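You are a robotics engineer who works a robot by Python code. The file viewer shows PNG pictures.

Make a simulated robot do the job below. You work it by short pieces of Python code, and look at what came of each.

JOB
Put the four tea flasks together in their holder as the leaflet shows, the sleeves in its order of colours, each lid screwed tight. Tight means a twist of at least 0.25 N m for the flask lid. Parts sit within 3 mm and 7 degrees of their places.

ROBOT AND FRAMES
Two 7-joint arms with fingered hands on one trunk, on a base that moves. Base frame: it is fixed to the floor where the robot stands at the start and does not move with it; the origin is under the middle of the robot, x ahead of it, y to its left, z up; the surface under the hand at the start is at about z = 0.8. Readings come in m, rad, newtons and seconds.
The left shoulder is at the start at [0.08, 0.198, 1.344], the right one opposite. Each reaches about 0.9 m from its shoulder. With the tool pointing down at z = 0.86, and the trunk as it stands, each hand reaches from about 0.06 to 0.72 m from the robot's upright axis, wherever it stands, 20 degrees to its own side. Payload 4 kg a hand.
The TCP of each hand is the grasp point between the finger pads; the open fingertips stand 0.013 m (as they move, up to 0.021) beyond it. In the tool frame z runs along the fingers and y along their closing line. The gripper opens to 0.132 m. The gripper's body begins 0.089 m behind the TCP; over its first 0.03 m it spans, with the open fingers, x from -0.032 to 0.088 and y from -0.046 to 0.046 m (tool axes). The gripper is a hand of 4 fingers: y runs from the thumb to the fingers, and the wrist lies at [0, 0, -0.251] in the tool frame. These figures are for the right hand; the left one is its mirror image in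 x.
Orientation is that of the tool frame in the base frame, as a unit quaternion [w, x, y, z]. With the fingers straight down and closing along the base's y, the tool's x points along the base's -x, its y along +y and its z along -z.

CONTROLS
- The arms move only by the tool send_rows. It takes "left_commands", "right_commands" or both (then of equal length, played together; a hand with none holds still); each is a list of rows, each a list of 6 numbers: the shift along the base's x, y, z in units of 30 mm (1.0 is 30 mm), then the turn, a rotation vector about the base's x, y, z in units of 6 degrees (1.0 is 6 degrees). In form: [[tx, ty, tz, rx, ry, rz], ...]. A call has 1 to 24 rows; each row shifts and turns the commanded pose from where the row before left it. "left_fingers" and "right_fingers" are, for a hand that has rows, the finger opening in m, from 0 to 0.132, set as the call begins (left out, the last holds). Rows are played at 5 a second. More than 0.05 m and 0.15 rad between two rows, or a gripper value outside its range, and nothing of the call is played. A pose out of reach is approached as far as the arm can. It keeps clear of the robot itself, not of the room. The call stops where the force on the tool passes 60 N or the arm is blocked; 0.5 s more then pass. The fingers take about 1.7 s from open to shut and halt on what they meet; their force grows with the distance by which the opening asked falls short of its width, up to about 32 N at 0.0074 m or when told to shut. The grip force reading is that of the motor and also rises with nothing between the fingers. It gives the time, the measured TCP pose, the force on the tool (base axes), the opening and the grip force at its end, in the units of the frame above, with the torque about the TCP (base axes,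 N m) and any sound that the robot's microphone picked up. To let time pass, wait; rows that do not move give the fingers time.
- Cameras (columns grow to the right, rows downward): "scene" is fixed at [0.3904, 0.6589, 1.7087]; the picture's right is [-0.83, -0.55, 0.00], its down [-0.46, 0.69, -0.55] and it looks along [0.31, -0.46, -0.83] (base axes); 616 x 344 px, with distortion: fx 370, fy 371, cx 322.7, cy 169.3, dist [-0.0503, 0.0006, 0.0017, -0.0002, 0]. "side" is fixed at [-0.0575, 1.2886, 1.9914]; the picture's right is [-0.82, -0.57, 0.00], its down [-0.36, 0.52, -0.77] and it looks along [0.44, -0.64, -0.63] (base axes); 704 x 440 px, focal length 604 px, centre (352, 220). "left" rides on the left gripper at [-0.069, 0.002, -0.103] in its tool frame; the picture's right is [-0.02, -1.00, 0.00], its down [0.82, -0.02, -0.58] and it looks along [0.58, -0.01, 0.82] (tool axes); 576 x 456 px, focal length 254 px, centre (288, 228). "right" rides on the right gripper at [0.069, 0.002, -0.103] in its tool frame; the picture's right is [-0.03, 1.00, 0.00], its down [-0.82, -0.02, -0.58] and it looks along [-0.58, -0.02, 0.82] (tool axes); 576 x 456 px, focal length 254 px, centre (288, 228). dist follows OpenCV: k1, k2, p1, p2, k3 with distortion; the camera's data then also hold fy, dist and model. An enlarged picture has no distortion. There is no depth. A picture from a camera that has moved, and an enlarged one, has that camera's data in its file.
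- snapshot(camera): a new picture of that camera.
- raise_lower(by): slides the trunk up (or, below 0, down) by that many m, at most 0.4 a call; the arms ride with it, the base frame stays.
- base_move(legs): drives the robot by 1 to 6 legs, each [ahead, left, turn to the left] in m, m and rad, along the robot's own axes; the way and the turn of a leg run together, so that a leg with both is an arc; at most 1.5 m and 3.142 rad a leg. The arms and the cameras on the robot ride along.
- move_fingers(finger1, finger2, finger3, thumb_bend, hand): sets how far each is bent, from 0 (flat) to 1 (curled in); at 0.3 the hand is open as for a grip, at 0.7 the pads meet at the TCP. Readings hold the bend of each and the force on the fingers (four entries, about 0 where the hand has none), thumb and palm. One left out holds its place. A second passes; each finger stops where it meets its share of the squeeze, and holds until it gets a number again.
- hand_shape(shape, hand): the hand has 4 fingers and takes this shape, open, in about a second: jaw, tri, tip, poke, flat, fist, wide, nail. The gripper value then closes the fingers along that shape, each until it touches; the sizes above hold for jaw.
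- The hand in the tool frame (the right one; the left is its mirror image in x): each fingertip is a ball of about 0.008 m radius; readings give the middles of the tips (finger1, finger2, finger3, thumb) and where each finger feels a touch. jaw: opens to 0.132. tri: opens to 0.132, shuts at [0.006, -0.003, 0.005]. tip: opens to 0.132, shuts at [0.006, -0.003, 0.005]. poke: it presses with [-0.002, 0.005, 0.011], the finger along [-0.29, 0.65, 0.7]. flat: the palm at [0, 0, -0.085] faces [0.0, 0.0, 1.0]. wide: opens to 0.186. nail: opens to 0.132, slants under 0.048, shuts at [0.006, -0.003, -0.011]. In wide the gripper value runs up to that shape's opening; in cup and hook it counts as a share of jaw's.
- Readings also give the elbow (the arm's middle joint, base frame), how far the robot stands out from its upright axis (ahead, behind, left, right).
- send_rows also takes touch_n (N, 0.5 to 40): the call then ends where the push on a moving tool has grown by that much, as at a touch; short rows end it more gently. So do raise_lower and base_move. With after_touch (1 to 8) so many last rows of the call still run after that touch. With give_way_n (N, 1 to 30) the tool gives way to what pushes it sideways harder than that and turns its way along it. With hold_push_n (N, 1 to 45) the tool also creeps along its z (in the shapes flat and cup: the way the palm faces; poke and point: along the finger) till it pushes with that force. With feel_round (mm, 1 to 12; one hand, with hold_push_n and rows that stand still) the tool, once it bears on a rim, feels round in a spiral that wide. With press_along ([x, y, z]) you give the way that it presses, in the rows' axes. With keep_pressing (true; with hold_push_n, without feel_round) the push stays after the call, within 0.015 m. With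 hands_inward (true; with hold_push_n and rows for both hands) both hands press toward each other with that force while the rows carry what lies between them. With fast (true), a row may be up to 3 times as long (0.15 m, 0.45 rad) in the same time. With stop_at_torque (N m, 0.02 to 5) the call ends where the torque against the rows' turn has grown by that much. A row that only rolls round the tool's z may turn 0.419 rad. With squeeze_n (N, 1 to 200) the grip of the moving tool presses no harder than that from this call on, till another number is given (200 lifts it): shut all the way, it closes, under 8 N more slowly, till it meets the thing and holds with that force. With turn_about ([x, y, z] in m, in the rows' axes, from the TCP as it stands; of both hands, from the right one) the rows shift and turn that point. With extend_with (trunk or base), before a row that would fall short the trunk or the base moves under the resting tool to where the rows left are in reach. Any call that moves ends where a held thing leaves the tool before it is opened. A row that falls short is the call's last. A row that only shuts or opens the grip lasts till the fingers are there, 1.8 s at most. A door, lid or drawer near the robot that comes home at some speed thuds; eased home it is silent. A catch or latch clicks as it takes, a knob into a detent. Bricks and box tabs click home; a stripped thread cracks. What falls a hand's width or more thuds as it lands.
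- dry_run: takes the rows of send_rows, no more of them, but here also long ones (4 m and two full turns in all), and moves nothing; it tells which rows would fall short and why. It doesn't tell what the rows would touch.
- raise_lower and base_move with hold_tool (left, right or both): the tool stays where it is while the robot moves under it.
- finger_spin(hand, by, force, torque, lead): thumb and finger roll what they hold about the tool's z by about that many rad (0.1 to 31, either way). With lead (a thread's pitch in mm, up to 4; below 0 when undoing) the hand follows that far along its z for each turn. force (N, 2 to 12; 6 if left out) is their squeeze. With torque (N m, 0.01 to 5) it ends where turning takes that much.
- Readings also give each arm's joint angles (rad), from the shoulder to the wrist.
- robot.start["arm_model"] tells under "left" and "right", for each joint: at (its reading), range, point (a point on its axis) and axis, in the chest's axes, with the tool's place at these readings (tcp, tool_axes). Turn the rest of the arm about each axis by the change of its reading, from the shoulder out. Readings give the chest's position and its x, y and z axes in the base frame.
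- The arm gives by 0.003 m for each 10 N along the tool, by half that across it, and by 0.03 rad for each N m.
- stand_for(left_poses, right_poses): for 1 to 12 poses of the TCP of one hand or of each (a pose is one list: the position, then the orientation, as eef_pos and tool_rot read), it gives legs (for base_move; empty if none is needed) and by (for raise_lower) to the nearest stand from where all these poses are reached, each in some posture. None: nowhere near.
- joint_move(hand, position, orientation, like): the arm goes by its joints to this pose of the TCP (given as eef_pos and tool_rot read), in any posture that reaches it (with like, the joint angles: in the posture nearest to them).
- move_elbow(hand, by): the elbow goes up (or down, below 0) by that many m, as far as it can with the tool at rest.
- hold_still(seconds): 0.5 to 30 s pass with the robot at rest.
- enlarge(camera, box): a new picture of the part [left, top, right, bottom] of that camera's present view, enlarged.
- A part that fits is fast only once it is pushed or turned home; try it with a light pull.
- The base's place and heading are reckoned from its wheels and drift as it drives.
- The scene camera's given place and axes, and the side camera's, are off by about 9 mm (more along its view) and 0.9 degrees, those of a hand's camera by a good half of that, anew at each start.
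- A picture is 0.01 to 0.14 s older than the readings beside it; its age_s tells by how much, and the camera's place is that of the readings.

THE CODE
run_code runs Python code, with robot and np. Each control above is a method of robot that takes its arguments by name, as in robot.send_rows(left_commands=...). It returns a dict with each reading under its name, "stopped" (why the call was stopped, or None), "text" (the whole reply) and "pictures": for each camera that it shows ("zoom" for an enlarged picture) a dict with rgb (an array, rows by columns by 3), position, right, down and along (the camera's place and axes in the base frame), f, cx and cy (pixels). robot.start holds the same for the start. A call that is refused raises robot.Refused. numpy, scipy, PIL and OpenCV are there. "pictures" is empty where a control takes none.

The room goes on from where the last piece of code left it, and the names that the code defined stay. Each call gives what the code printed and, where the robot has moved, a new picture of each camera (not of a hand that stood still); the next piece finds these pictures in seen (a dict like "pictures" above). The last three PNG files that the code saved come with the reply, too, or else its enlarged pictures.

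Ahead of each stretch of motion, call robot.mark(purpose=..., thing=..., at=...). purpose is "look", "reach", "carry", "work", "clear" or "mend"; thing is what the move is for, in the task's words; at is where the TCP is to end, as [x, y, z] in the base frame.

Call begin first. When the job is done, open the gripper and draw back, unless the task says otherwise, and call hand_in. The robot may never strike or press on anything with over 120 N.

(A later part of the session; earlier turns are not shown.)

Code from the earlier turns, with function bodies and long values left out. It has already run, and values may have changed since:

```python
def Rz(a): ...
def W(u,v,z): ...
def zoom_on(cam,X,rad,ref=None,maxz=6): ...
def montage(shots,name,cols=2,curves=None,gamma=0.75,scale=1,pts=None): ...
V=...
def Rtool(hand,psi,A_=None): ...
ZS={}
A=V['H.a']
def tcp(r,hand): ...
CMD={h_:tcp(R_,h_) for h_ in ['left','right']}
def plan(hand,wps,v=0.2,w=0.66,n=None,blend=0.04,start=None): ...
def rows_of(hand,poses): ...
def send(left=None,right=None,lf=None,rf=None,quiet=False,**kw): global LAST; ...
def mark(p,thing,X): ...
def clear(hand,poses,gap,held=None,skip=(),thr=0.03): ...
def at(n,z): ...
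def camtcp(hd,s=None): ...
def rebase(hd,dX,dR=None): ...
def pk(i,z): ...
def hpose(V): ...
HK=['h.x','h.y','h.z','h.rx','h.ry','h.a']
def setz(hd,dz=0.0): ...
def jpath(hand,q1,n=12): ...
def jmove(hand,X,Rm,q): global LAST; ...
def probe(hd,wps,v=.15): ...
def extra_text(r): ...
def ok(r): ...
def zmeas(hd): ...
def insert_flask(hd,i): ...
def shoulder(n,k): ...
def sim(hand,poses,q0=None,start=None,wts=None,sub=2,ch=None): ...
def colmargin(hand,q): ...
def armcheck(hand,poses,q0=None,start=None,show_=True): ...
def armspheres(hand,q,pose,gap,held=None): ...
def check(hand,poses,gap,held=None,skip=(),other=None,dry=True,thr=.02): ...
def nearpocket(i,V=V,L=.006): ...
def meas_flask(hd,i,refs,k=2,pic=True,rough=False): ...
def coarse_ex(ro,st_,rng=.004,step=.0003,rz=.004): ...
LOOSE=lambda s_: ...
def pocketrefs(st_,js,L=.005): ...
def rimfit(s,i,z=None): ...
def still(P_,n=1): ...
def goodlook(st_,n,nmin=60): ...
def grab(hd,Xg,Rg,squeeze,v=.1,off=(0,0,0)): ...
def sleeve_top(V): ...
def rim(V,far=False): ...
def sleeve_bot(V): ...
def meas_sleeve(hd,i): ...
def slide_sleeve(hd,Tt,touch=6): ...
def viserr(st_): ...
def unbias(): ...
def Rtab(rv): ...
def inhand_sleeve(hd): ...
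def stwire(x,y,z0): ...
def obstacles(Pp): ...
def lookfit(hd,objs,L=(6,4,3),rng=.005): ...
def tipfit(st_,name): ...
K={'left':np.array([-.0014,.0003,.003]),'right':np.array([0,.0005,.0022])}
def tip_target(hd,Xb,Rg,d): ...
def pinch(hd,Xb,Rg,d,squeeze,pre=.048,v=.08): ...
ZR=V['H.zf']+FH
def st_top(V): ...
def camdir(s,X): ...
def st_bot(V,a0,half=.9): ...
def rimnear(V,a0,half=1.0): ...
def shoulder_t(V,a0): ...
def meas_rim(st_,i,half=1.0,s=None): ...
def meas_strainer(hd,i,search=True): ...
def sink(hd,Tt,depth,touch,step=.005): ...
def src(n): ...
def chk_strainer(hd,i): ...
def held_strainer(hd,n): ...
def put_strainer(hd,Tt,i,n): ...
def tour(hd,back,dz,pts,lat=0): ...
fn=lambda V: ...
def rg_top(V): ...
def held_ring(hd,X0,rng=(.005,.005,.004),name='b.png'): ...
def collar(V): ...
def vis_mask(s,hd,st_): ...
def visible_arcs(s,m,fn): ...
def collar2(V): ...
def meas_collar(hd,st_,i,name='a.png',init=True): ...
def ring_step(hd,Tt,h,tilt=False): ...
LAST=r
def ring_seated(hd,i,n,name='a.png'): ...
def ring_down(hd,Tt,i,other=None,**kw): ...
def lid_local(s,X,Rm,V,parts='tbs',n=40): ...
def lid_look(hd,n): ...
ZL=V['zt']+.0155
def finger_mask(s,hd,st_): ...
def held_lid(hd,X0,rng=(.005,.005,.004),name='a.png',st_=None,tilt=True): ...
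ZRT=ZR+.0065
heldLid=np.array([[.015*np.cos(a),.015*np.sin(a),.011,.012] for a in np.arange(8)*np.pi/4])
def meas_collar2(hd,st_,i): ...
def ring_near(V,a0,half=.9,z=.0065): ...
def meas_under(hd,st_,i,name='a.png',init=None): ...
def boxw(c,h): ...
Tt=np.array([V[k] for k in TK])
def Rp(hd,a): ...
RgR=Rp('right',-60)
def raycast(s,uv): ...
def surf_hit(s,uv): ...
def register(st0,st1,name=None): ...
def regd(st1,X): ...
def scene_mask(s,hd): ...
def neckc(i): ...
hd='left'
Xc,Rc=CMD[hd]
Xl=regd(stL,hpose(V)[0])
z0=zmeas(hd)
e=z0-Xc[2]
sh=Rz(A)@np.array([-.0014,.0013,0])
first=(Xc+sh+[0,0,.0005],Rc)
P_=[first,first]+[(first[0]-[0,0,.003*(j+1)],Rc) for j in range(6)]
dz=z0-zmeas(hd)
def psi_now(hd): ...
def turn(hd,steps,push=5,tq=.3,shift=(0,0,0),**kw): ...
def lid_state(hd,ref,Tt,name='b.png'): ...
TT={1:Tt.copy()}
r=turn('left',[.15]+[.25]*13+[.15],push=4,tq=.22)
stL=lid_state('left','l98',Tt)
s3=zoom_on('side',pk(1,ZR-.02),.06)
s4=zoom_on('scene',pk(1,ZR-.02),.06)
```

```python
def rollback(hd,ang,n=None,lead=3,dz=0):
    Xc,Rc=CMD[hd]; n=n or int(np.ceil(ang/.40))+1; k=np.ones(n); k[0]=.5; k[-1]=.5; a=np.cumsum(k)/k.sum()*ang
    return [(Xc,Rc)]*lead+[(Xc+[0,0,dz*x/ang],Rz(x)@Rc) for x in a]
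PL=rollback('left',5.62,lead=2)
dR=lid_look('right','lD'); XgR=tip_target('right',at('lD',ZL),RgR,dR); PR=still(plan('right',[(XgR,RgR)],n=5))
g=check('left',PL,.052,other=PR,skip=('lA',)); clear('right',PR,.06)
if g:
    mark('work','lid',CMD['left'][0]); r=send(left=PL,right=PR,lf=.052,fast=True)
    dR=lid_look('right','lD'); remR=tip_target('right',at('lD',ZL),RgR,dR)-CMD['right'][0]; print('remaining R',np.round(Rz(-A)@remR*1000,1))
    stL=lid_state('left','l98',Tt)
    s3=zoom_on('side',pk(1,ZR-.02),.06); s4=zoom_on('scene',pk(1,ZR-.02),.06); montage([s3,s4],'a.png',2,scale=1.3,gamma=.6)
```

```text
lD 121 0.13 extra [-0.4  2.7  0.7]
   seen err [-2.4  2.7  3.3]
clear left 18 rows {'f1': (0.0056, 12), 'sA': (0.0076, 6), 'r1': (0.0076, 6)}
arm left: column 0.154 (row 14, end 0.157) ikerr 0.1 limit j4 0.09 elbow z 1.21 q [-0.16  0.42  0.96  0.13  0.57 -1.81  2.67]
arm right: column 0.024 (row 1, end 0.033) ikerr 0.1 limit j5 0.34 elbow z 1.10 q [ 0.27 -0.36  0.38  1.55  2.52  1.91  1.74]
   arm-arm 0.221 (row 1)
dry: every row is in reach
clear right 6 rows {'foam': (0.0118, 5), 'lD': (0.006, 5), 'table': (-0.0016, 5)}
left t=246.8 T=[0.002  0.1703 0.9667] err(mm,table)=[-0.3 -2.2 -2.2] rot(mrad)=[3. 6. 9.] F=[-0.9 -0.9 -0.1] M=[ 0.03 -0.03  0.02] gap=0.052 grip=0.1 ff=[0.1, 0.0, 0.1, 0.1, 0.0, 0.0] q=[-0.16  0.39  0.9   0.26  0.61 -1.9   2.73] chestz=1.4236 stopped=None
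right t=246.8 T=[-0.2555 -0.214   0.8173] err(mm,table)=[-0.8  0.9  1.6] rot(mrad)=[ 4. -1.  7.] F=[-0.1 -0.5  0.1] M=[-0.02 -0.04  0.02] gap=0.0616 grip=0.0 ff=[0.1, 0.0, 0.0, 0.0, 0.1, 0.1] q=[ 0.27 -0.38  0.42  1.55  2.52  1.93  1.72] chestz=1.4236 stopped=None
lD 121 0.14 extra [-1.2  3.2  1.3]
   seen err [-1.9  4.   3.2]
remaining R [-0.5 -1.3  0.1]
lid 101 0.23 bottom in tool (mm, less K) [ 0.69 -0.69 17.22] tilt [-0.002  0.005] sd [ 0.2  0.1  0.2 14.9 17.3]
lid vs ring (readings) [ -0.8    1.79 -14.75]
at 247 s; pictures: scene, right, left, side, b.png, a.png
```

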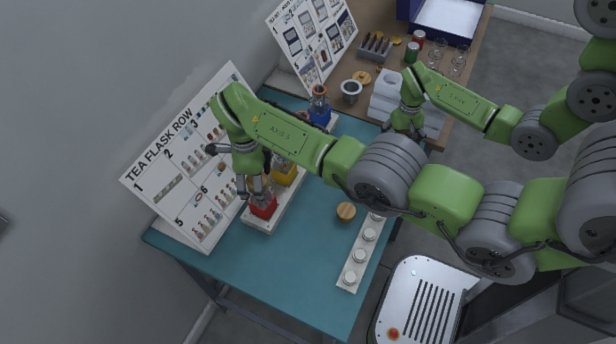

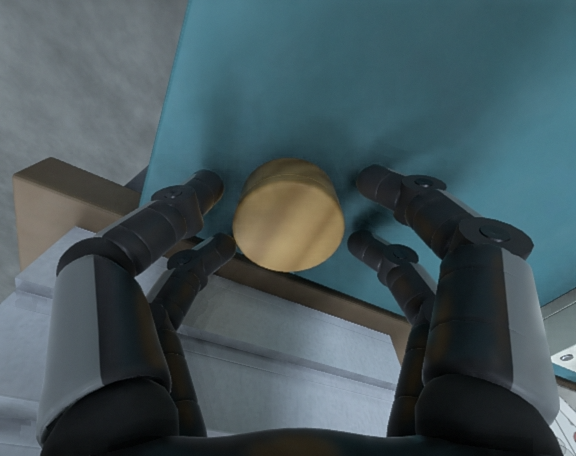

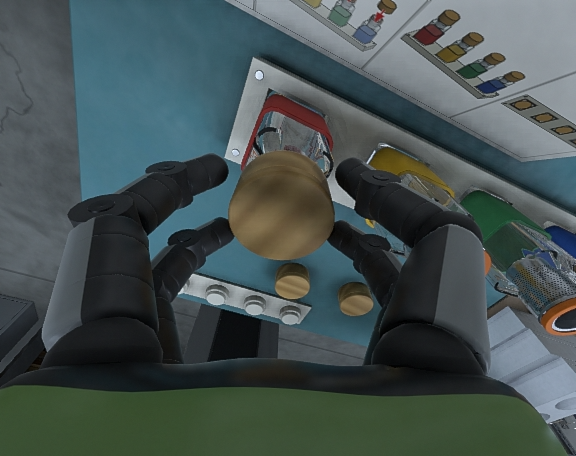

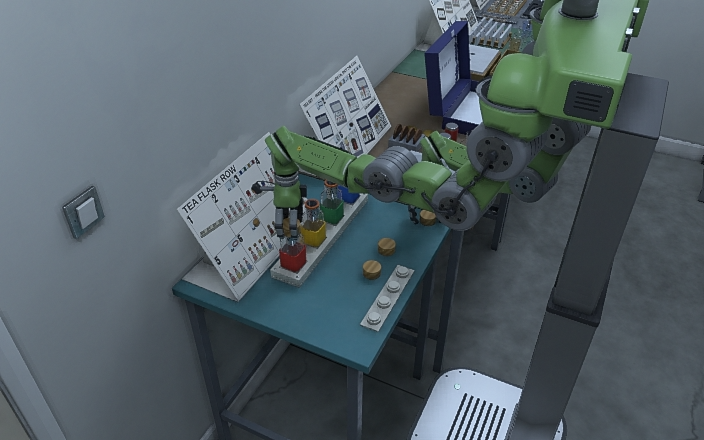

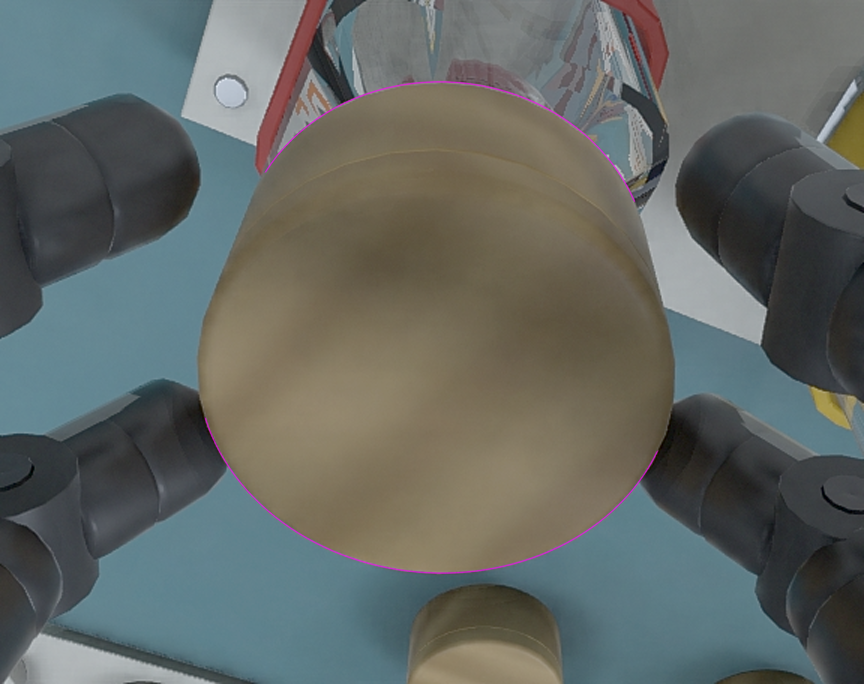

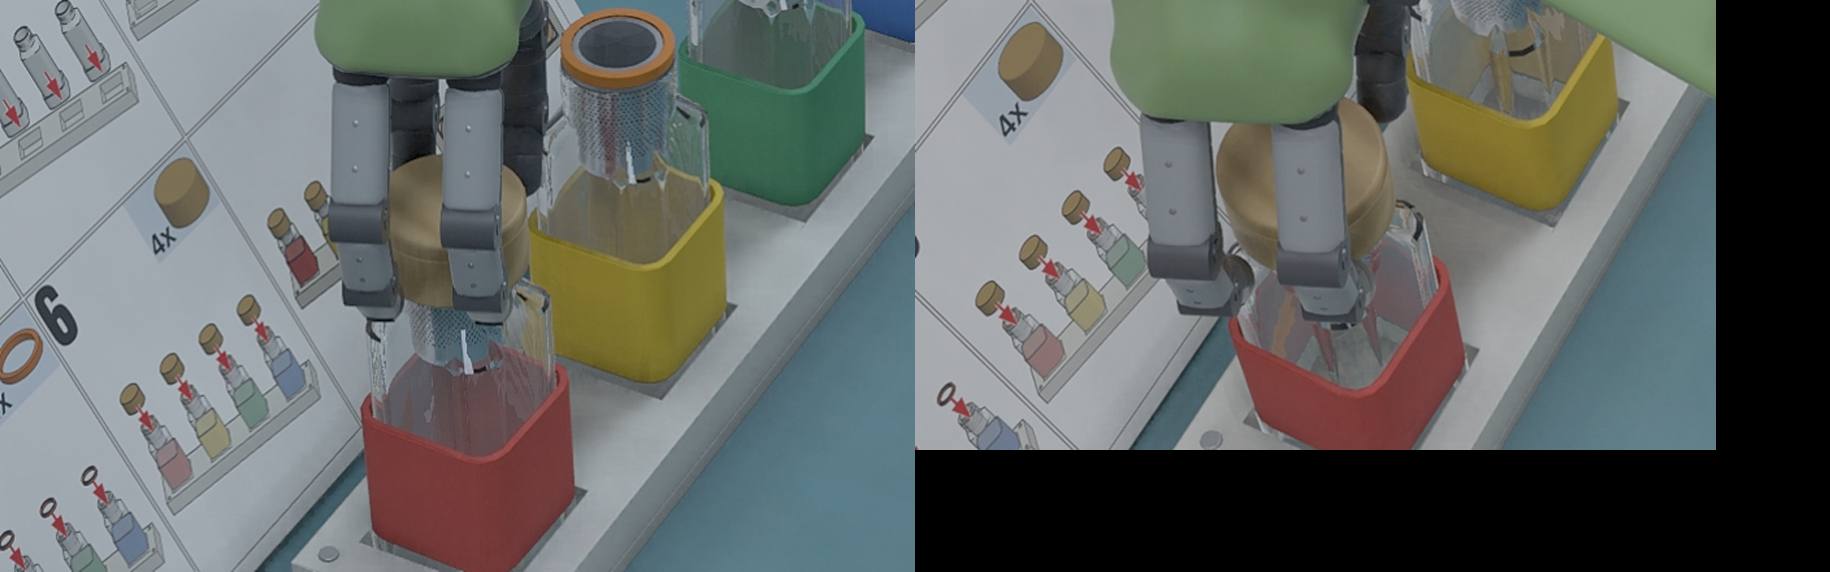

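```python
register('l98',stL); print('lid vs ring',np.round(Rz(-A)@(regd(stL,hpose(V)[0])-Tt-[0,0,.0065])*1000,2))
Xc,Rc=CMD['left']; tL=(Xc+Rc@np.array([-.0003,-.0009,-.0015]),Rc); tR=(CMD['right'][0]+remR*.8,RgR)
r=send(left=[tL]*5,right=[tR]*5,lf=0.0,rf=0.0,squeeze_n=10)
held_lid('right',at('lD',V['zt']),name='a.png'); HR={k:V[k] for k in HK}
stL=lid_state('left','l98',Tt)
```

```text
register 183 med px 0.26 extra [ 0.3 -0.9  0. ] [ -0.5  -0.6 -12.1]
lid vs ring [ -0.72   1.61 -14.74]
left t=248.2 T=[0.001  0.1702 0.9679] err(mm,table)=[-1.8 -1.5 -2.5] rot(mrad)=[3. 8. 7.] F=[-0.1 -0.6  0.1] M=[0.   0.01 0.04] gap=0.0352 grip=7.8 ff=[6.8, 5.5, 6.1, 0.0, 5.4, 0.0] q=[-0.16  0.4   0.9   0.26  0.61 -1.9   2.73] chestz=1.4236 stopped=None
right t=248.2 T=[-0.2551 -0.2164  0.8182] err(mm,table)=[ 0.1 -0.5  2.4] rot(mrad)=[ 2. -1.  7.] F=[0.6 0.1 0.2] M=[-0.01  0.02 -0.01] gap=0.0374 grip=7.2 ff=[0.4, 1.3, 1.4, 0.0, 0.3, 0.0] q=[ 0.28 -0.38  0.42  1.55  2.52  1.93  1.71] chestz=1.4236 stopped=None
   >> left_touch: [[-0.0162, 0.021, 0.0053], [0.0159, 0.0209, 0.0054], [0.0162, -0.0202, 0.0048], [-0.015, -0.019, 0.0051]] | right_touch: [[0.0155, 0.0216, 0.0051], [-0.0138, 0.021, 0.0056], [-0.0159, -0.0202, 0.0055], [0.0138, -0.021, 0.0056]]
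lid 98 0.12 bottom in tool (mm, less K) [-1.2   0.34 20.87] tilt [0.005 0.004] sd [ 0.2  0.2  0.2 16.  16.7]
lid 90 0.22 bottom in tool (mm, less K) [ 0.95  0.83 17.95] tilt [ 0.001 -0.003] sd [ 0.2  0.2  0.2 17.6 18.5]
lid vs ring (readings) [ -0.69   0.73 -13.65]
at 248 s; pictures: scene, right, left, side, a.png, b.png
```

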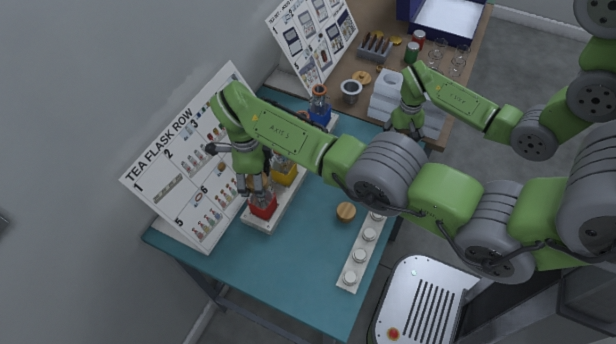

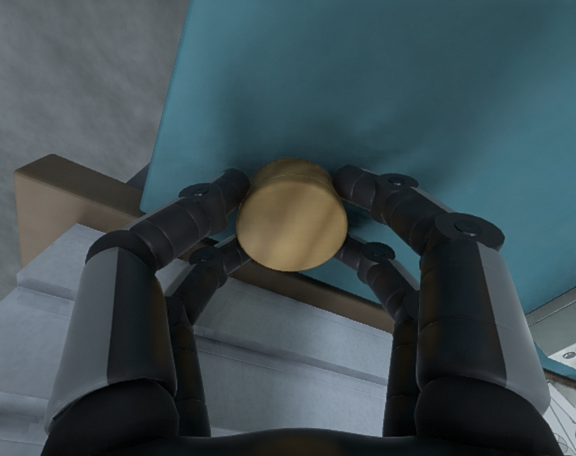

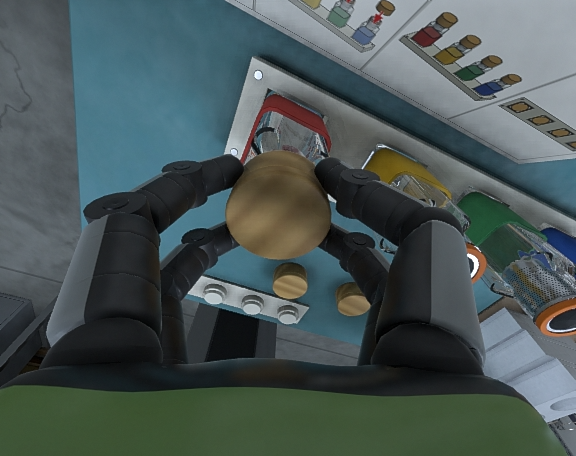

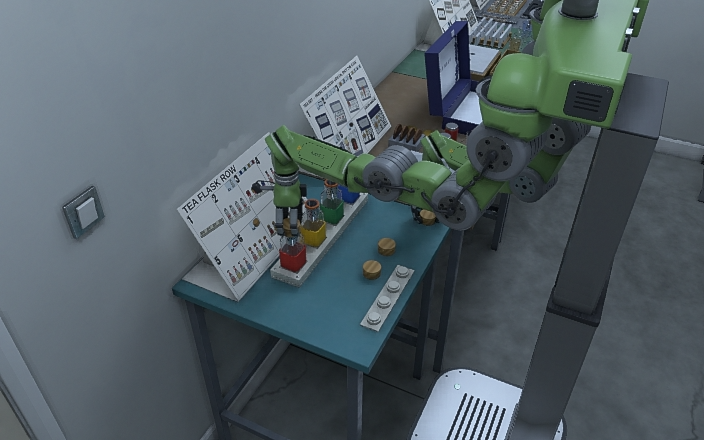

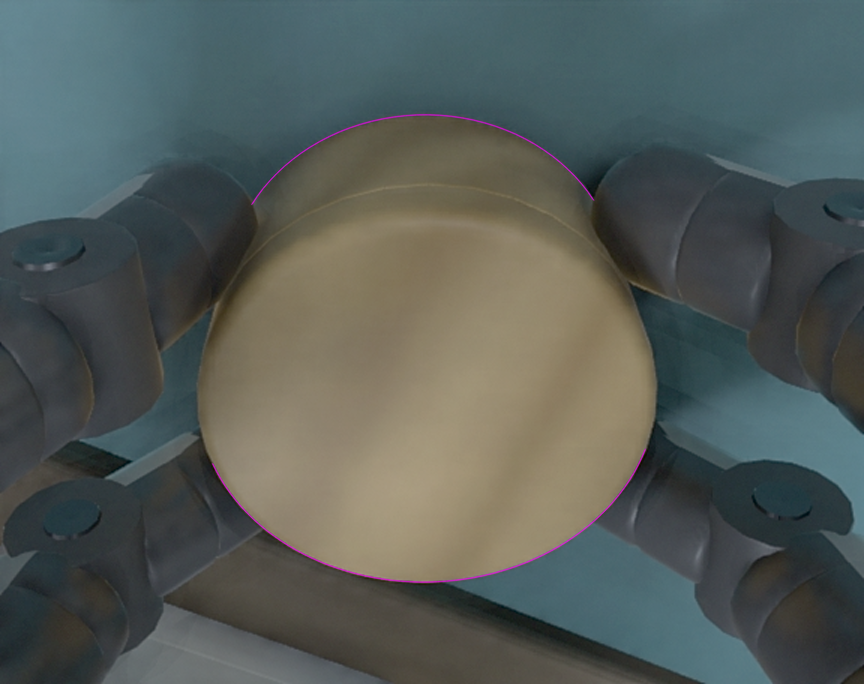

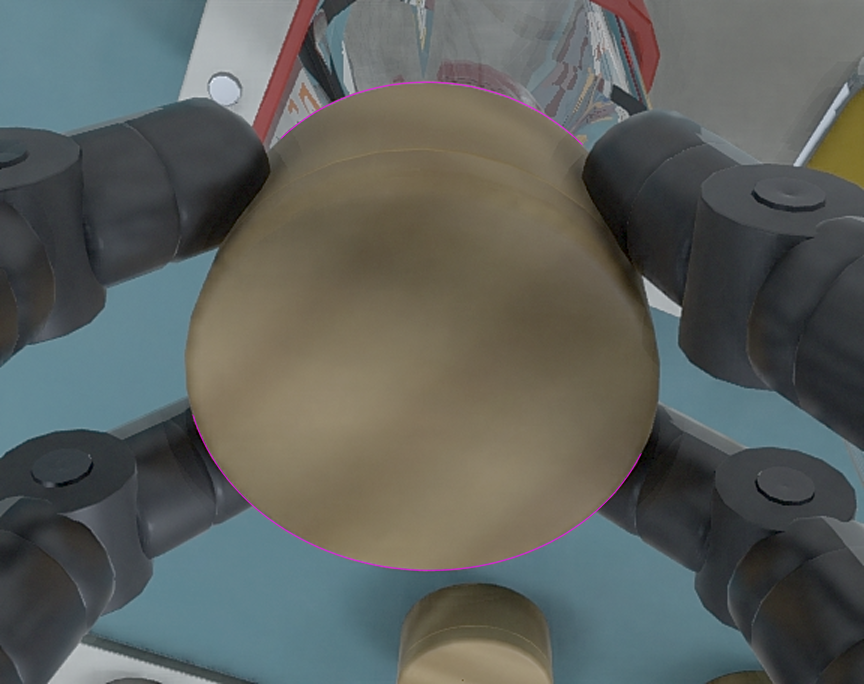

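```python
mark('work','lid',CMD['left'][0]-[0,0,.003]); r=turn('left',[.1]+[.235]*22+[.15],push=4,tq=.22)
stL=lid_state('left','l98',Tt)
s3=zoom_on('side',pk(1,ZR-.02),.06); s4=zoom_on('scene',pk(1,ZR-.02),.06); montage([s3,s4],'a.png',2,scale=1.3,gamma=.6)
```

```text
left t=253.5 T=[0.0017 0.1708 0.9649] err(mm,table)=[-1.1 -0.9 -5.5] rot(mrad)=[ 0.  7. -2.] F=[-1.1  1.1  3. ] M=[0.03 0.05 0.03] gap=0.0341 grip=9.9 ff=[10.0, 9.1, 9.4, 0.0, 8.3, 0.1] q=[-0.16  0.5   0.43  0.8   0.75 -2.15 -2.57] chestz=1.4244 stopped=None
   >> left_touch: [[-0.0161, 0.0204, 0.0052], [0.0154, 0.0206, 0.0049], [0.0162, -0.0205, 0.0043], [-0.0163, -0.019, 0.0049]] | right_touch: [[0.0152, 0.0217, 0.0044], [-0.0152, 0.0199, 0.0046], [-0.0158, -0.0199, 0.0047], [0.0148, -0.0199, 0.0059]]
turned 311.0 deg, sank 3.2 mm, torque z 0.03 q7 -2.566
lid 89 0.15 bottom in tool (mm, less K) [ 0.85  0.59 17.54] tilt [0.007 0.002] sd [ 0.2  0.2  0.2 17.9 17.8]
lid vs ring (readings) [ -0.03   1.13 -16.56]
at 253 s; pictures: scene, left, side, b.png, a.png
```

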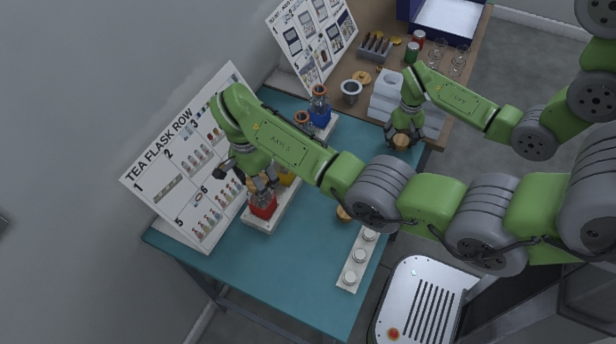

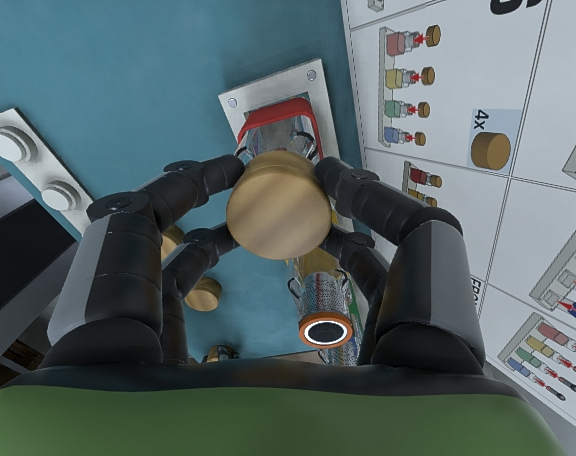

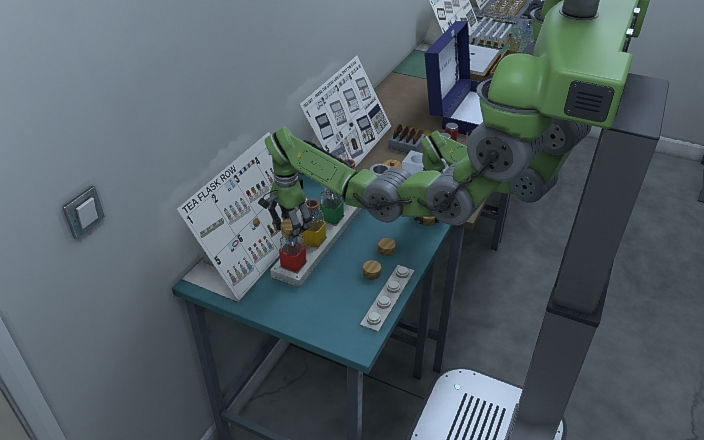

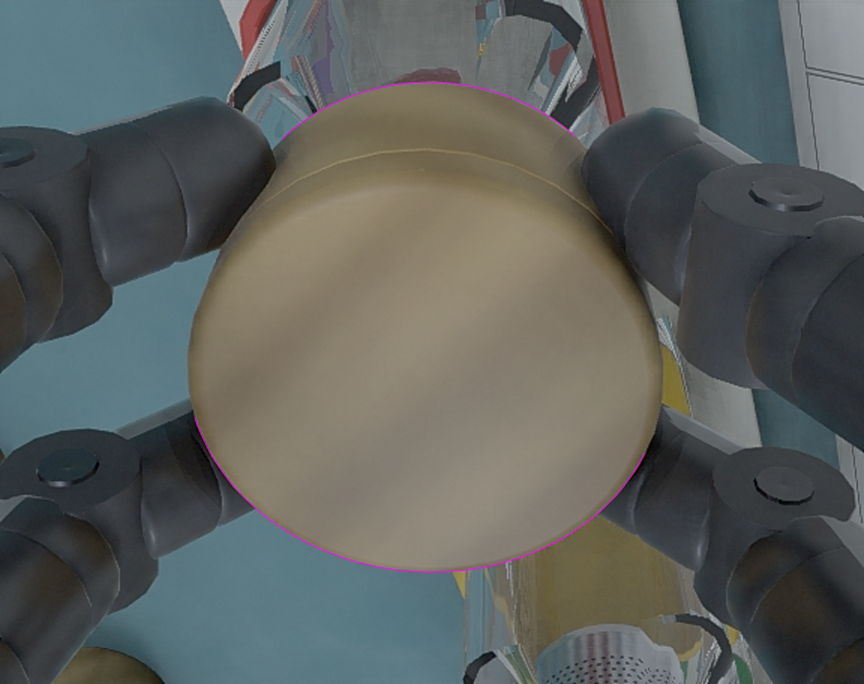

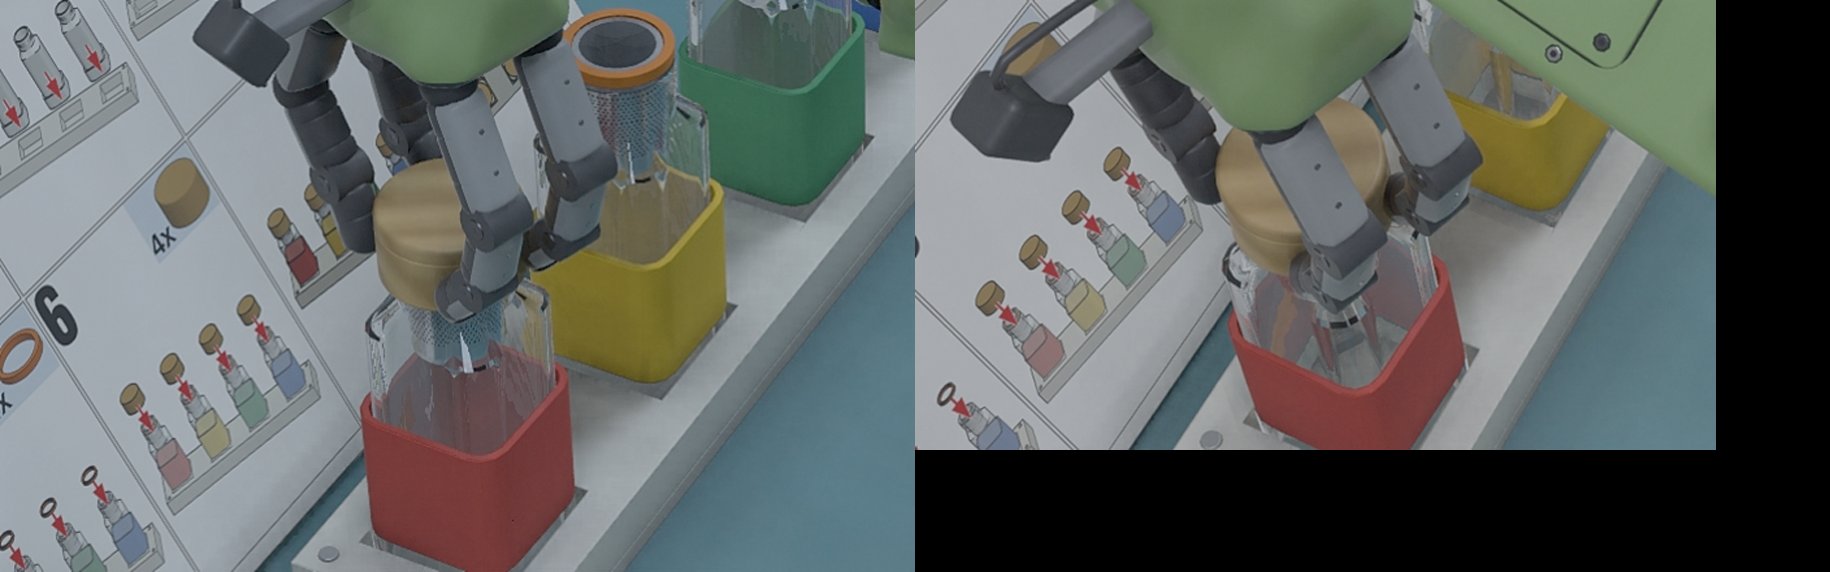

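```python
rebase('left',[-1,-1,-2.5])
PL=rollback('left',5.45,lead=2,dz=.0015)
V.update(HR); X,Rm=hpose(V); XcR,RcR=CMD['right']; PSR=207; D=Rz(np.radians(PSR+60)); offR=D@(XcR-X)*[0,0,1]
hvR=pk(4,ZRT+.020)+offR+Rz(A)@np.array([.002,-.001,0]); Xg=XcR; psi=-60
PR=still(plan('right',[(Xg+[0,.002,.07],Rp('right',psi+8),.04),(W(-.17,-.195,.975),Rp('right',psi+(PSR-psi)*.33),.05),(W(-.07,-.18,1.02),Rp('right',psi+(PSR-psi)*.7),.05),(hvR+[0,0,.012],Rp('right',PSR-6),.012),(hvR,Rp('right',PSR))],n=19,w=1.6))
rw=np.array(rows_of('right',PR)); print(np.linalg.norm(rw[:,:3],axis=1).max()*30,np.linalg.norm(rw[:,3:],axis=1).max()*6)
g=check('right',PR,.036,held=heldLid,other=PL,skip=('lD','table'))
if g:
    mark('carry','lid',hvR); old=CMD['right']; r=send(left=PL,right=PR,lf=.052,fast=True)
    stL=lid_state('left','l98',Tt); register('l98',stL); print('lid vs ring',np.round(Rz(-A)@(regd(stL,hpose(V)[0])-Tt-[0,0,.0065])*1000,2))
    Xc,Rc=camtcp('left',ZS[stL,'full']); inL=Rc.T@(hpose(V)[0]-Xc)-K['left']
    stR=lid_state('right',None,pk(4,ZR),name=None); TT[4]=meas_under('right',stR,4); HR={k:V[k] for k in HK}; REF={1:'l98',4:stR}
```

```text
32.84969306713842 16.766777402060786
clear right 20 rows {'foam': (0.0105, 3), 'sD': (0.0182, 19), 'r4': (0.0179, 19)}
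arm right: column 0.019 (row 4, end 0.146) ikerr 0.2 limit j7 0.22 elbow z 1.10 q [ 0.07  0.34  1.01  0.3   2.47  2.02 -2.78]
arm left: column 0.155 (row 13, end 0.158) ikerr 0.1 limit j4 0.08 elbow z 1.20 q [-0.16  0.42  0.96  0.12  0.57 -1.81  2.7 ]
   arm-arm 0.220 (row 19)
dry: every row is in reach
left t=258.0 T=[0.0034 0.17   0.9635] err(mm,table)=[ 1.6 -0.7 -2.7] rot(mrad)=[4. 2. 1.] F=[-0.4 -0.7 -0.3] M=[ 0.04  0.02 -0.01] gap=0.0523 grip=0.1 ff=[0.0, 0.0, 0.0, 0.1, 0.1, 0.0] q=[-0.16  0.4   0.96  0.16  0.58 -1.83  2.72] chestz=1.4246 stopped=None
right t=258.0 T=[ 0.003  -0.1713  1.0033] err(mm,table)=[1.  1.5 2.5] rot(mrad)=[ 5. -3.  4.] F=[ 0.1 -0.  -0.2] M=[ 0.01 -0.01  0.02] gap=0.0356 grip=7.3 ff=[6.0, 6.0, 6.1, 0.0, 5.8, 0.0] q=[ 0.07  0.31  1.03  0.34  2.45  2.06 -2.8 ] chestz=1.4246 stopped=None
   >> right_touch: [[0.0163, 0.0212, 0.0046], [-0.0144, 0.0202, 0.0048], [-0.0163, -0.0194, 0.0055], [0.0156, -0.0197, 0.0049]]
lid 101 0.25 bottom in tool (mm, less K) [ 2.14  1.33 16.52] tilt [-0.001 -0.005] sd [ 0.2  0.2  0.2 15.3 17. ]
lid vs ring (readings) [ -1.72  -0.1  -15.84]
register 193 med px 0.3 extra [ 1.4  1.6 -2. ] [1.7 2.3 1.1]
lid vs ring [ -0.62   1.69 -17.78]
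lid 93 0.21 bottom in tool (mm, less K) [-1.13  0.45 20.58] tilt [0.004 0.002] sd [ 0.2  0.2  0.2 17.8 16.8]
lid vs ring (readings) [ 1.53 -0.02 20.95]
ring under lid 9 14 0.39 vs nominal [ 0.4 -2.7 -0. ] sd [0.26 0.31 0.8 ] | lid bottom vs ring top [ 1.14  2.69 20.96] tilt [0.004 0.002]
at 258 s; pictures: scene, right, left, side, b.png, a.png
```

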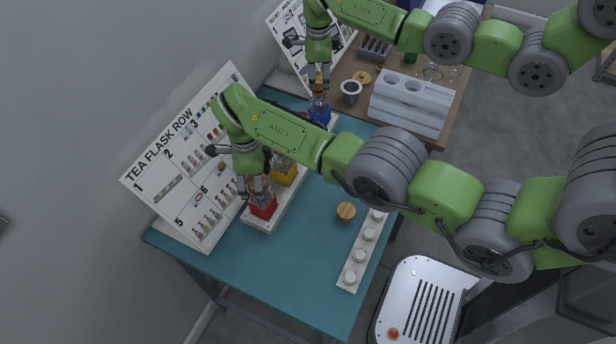

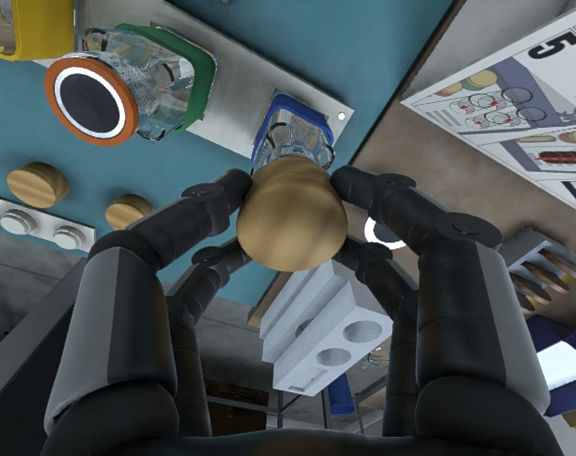

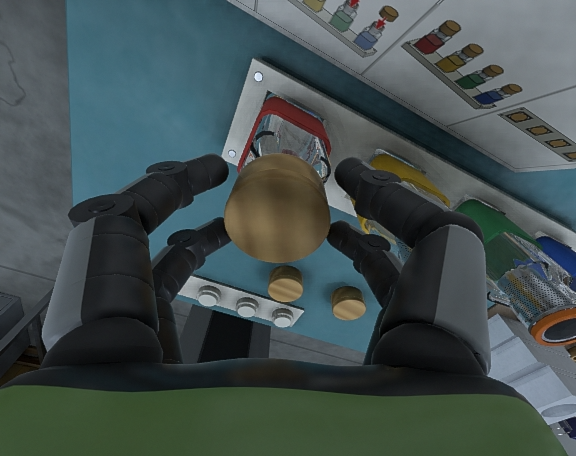

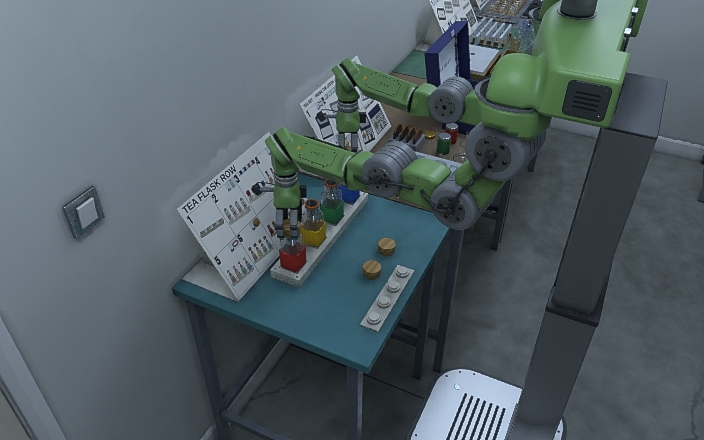

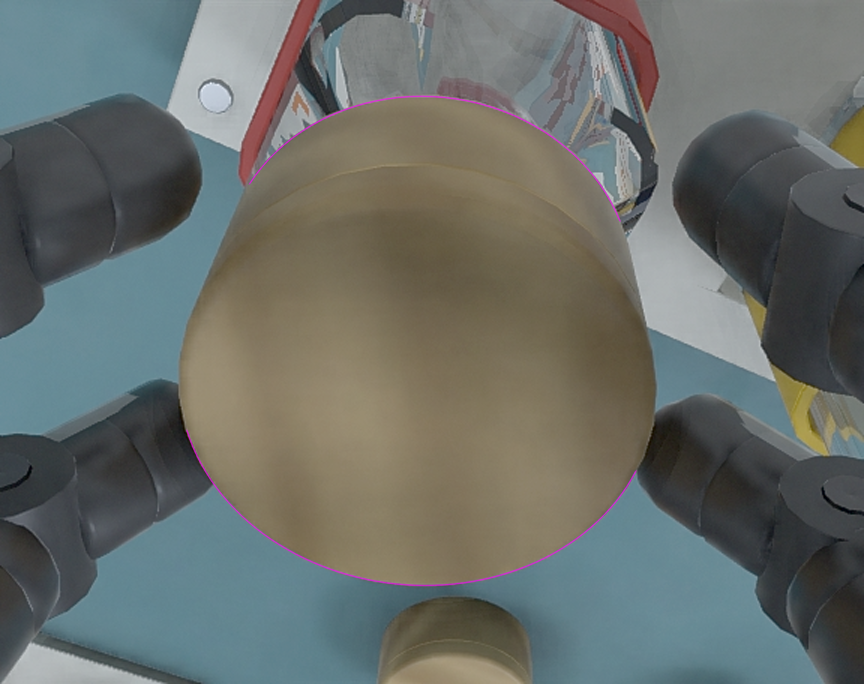

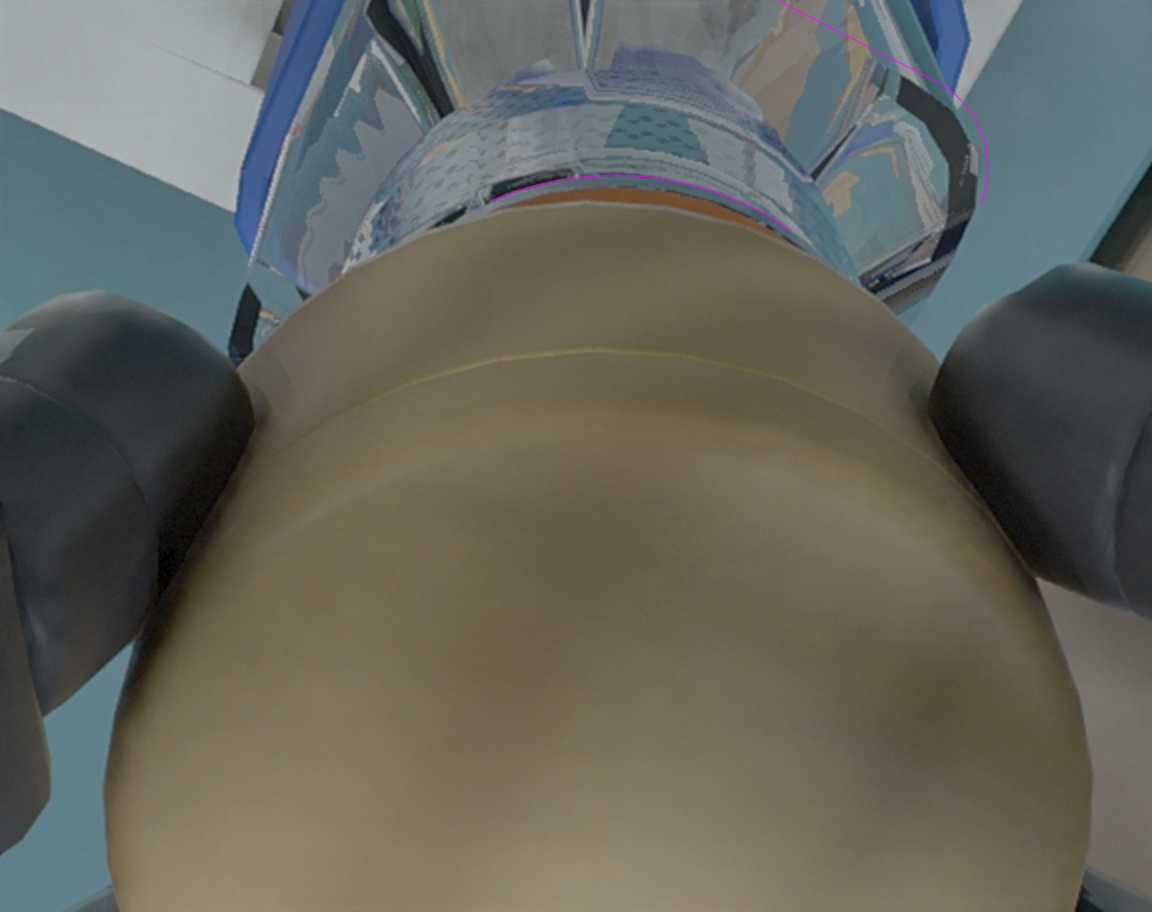

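```python
def regrip(hd,inT,sq=10):
    Xc,Rc=CMD[hd]; c0=np.array([.001,.0003,.019]) if hd=='left' else np.array([-.0012,.0004,.020])
    t=(Xc+Rc@((inT-c0)*[.8,.8,1]),Rc); return send(**{hd:[t]*4,hd[0]+'f':0.0},squeeze_n=sq)
mark('work','lid',CMD['left'][0]); r=regrip('left',inL)
r=turn('left',[.08]+[.2]*23,push=4,tq=.22)
stL=lid_state('left','l98',TT[1])
s3=zoom_on('side',pk(1,ZR-.02),.06); s4=zoom_on('scene',pk(1,ZR-.02),.06); montage([s3,s4],'a.png',2,scale=1.3,gamma=.6)
```

```text
left t=259.3 T=[0.0025 0.1719 0.965 ] err(mm,table)=[ 1.8  0.8 -3.7] rot(mrad)=[ 1.  6. -1.] F=[-1.3 -0.4  0.5] M=[ 0.01  0.02 -0.03] gap=0.0364 grip=10.1 ff=[7.6, 8.0, 8.3, 0.1, 7.9, 0.1] q=[-0.16  0.39  0.97  0.18  0.59 -1.86  2.73] chestz=1.4212 stopped=None
   >> left_touch: [[-0.0156, 0.0201, 0.0052], [0.0152, 0.0208, 0.0048], [0.0148, -0.0208, 0.0037], [-0.0151, -0.0209, 0.0059]] | right_touch: [[0.0156, 0.0208, 0.0054], [-0.0152, 0.0197, 0.0055], [-0.0165, -0.02, 0.0054], [0.0153, -0.0199, 0.0054]]
left t=264.5 T=[0.0012 0.1708 0.9631] err(mm,table)=[ 0.6 -0.3 -5.6] rot(mrad)=[-4.  5.  5.] F=[-1.   0.1  4.1] M=[-0.03 -0.05  0.04] gap=0.0367 grip=9.8 ff=[8.7, 9.5, 8.8, 0.0, 9.0, 0.0] q=[-0.16  0.44  0.57  0.7   0.73 -2.12 -1.82] chestz=1.4216 stopped=None
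   >> left_touch: [[-0.0153, 0.0201, 0.0042], [0.0155, 0.0216, 0.0037], [0.0153, -0.0198, 0.0033], [-0.0157, -0.0201, 0.0041]] | right_touch: [[0.0159, 0.0214, 0.0055], [-0.0148, 0.02, 0.0046], [-0.0159, -0.0205, 0.005], [0.0154, -0.0207, 0.0052]]
turned 267.8 deg, sank 3.2 mm, torque z 0.04 q7 -1.815
lid 88 0.16 bottom in tool (mm, less K) [ 1.22  0.16 18.52] tilt [0.007 0.008] sd [ 0.2  0.2  0.2 18.6 17.9]
lid vs ring (readings) [ -1.86   1.17 -18.51]
at 264 s; pictures: scene, left, side, b.png, a.png
```

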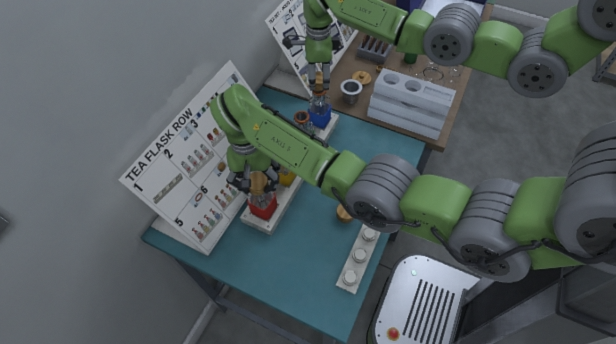

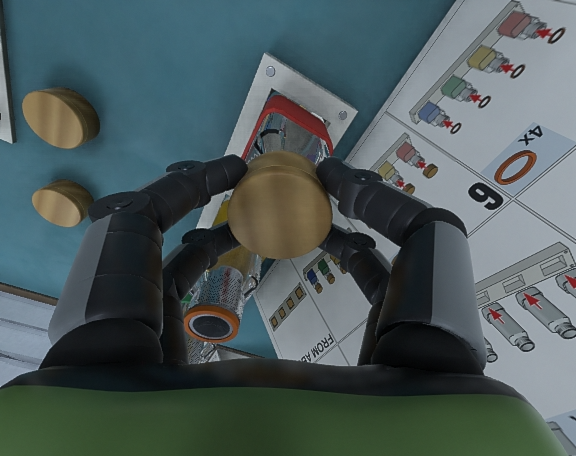

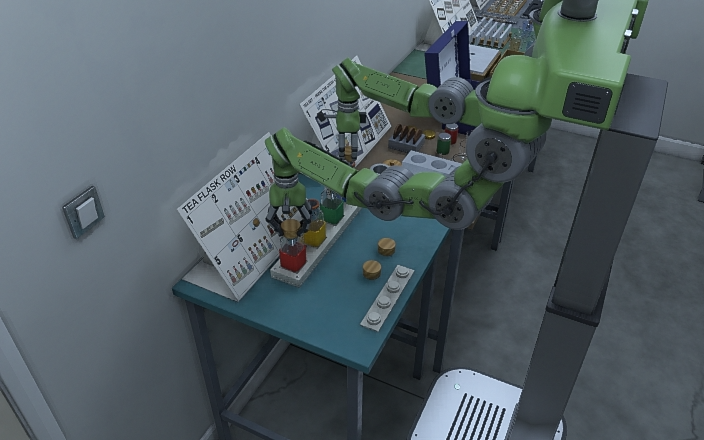

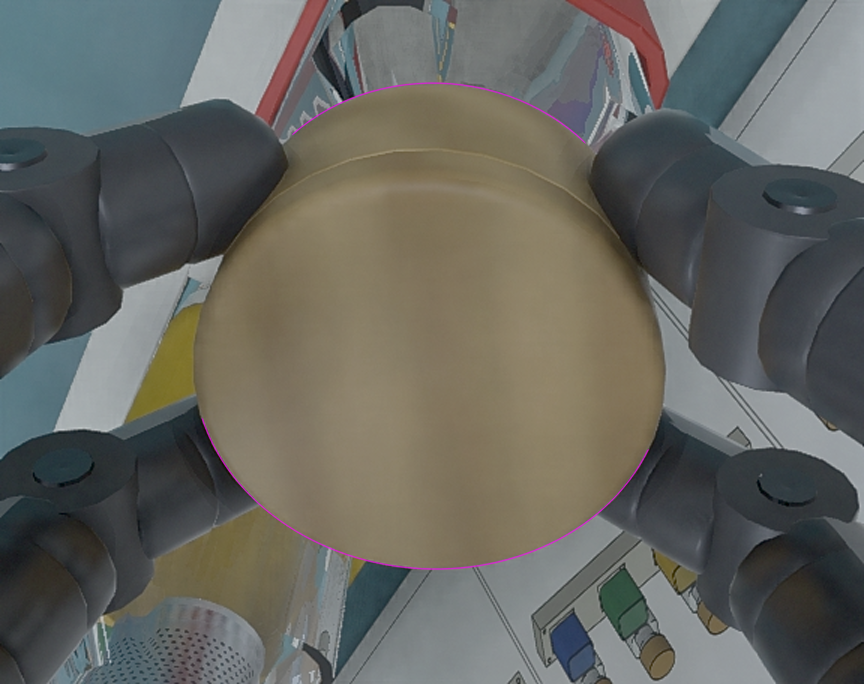

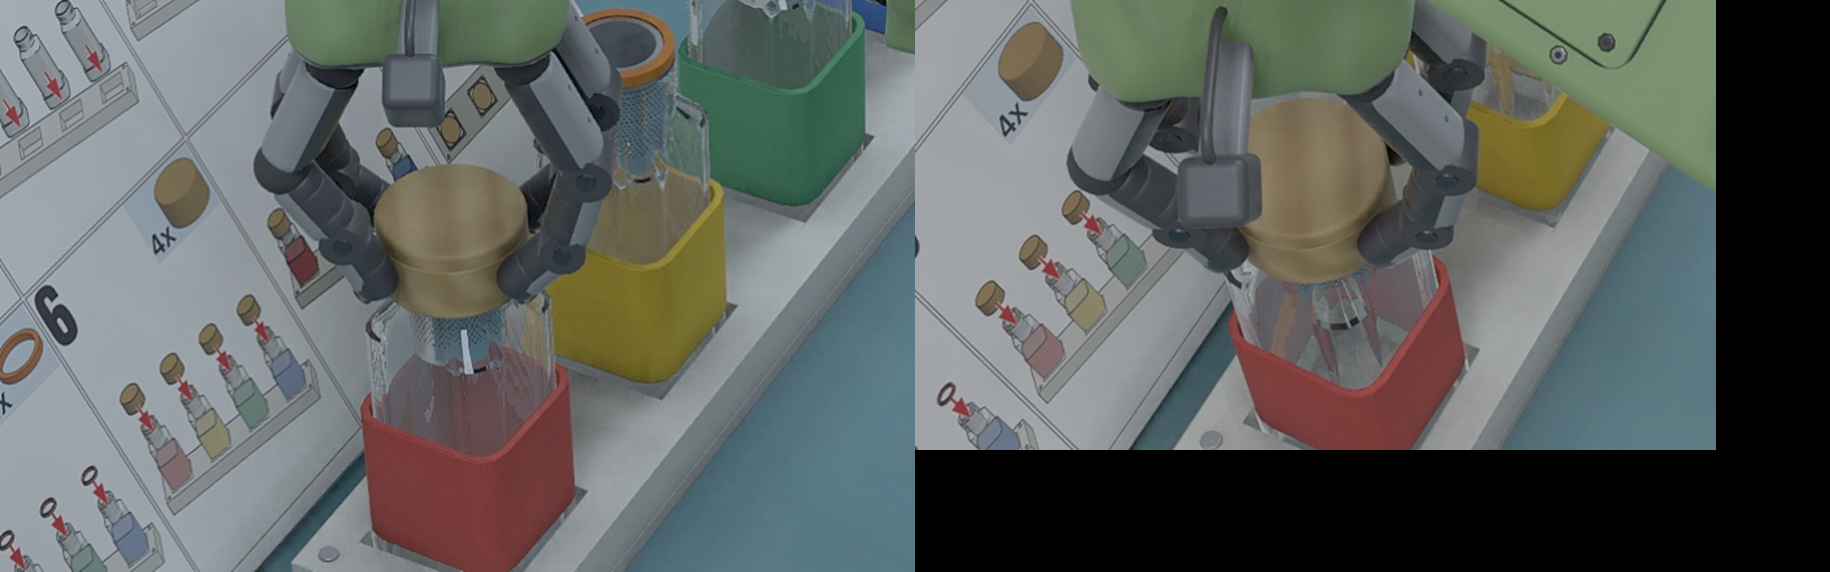

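```python
r=turn('left',[.14]*8,push=4,tq=.24)
s3=zoom_on('side',pk(1,ZR-.02),.06); s4=zoom_on('scene',pk(1,ZR-.02),.06); montage([s3,s4],'a.png',2,scale=1.3,gamma=.6)
```

```text
left t=266.5 T=[0.0022 0.1712 0.9632] err(mm,table)=[ 1.5  0.1 -2.3] rot(mrad)=[ 2.  5. -0.] F=[-0.3 -0.3  3.5] M=[0.01 0.01 0.04] gap=0.0367 grip=10.0 ff=[8.6, 9.5, 9.0, 0.0, 9.0, 0.0] q=[-0.16  0.47  0.46  0.8   0.75 -2.16 -2.91] chestz=1.4215 stopped=None
   >> left_touch: [[-0.015, 0.0201, 0.0045], [0.0157, 0.0209, 0.0036], [0.0156, -0.0199, 0.0044], [-0.0164, -0.0198, 0.0037]] | right_touch: [[0.0157, 0.0208, 0.0052], [-0.0154, 0.0202, 0.0057], [-0.0166, -0.0198, 0.0051], [0.0149, -0.021, 0.0044]]
turned 64.5 deg, sank 0.3 mm, torque z 0.04 q7 -2.911
at 266 s; pictures: scene, left, side, a.png
```

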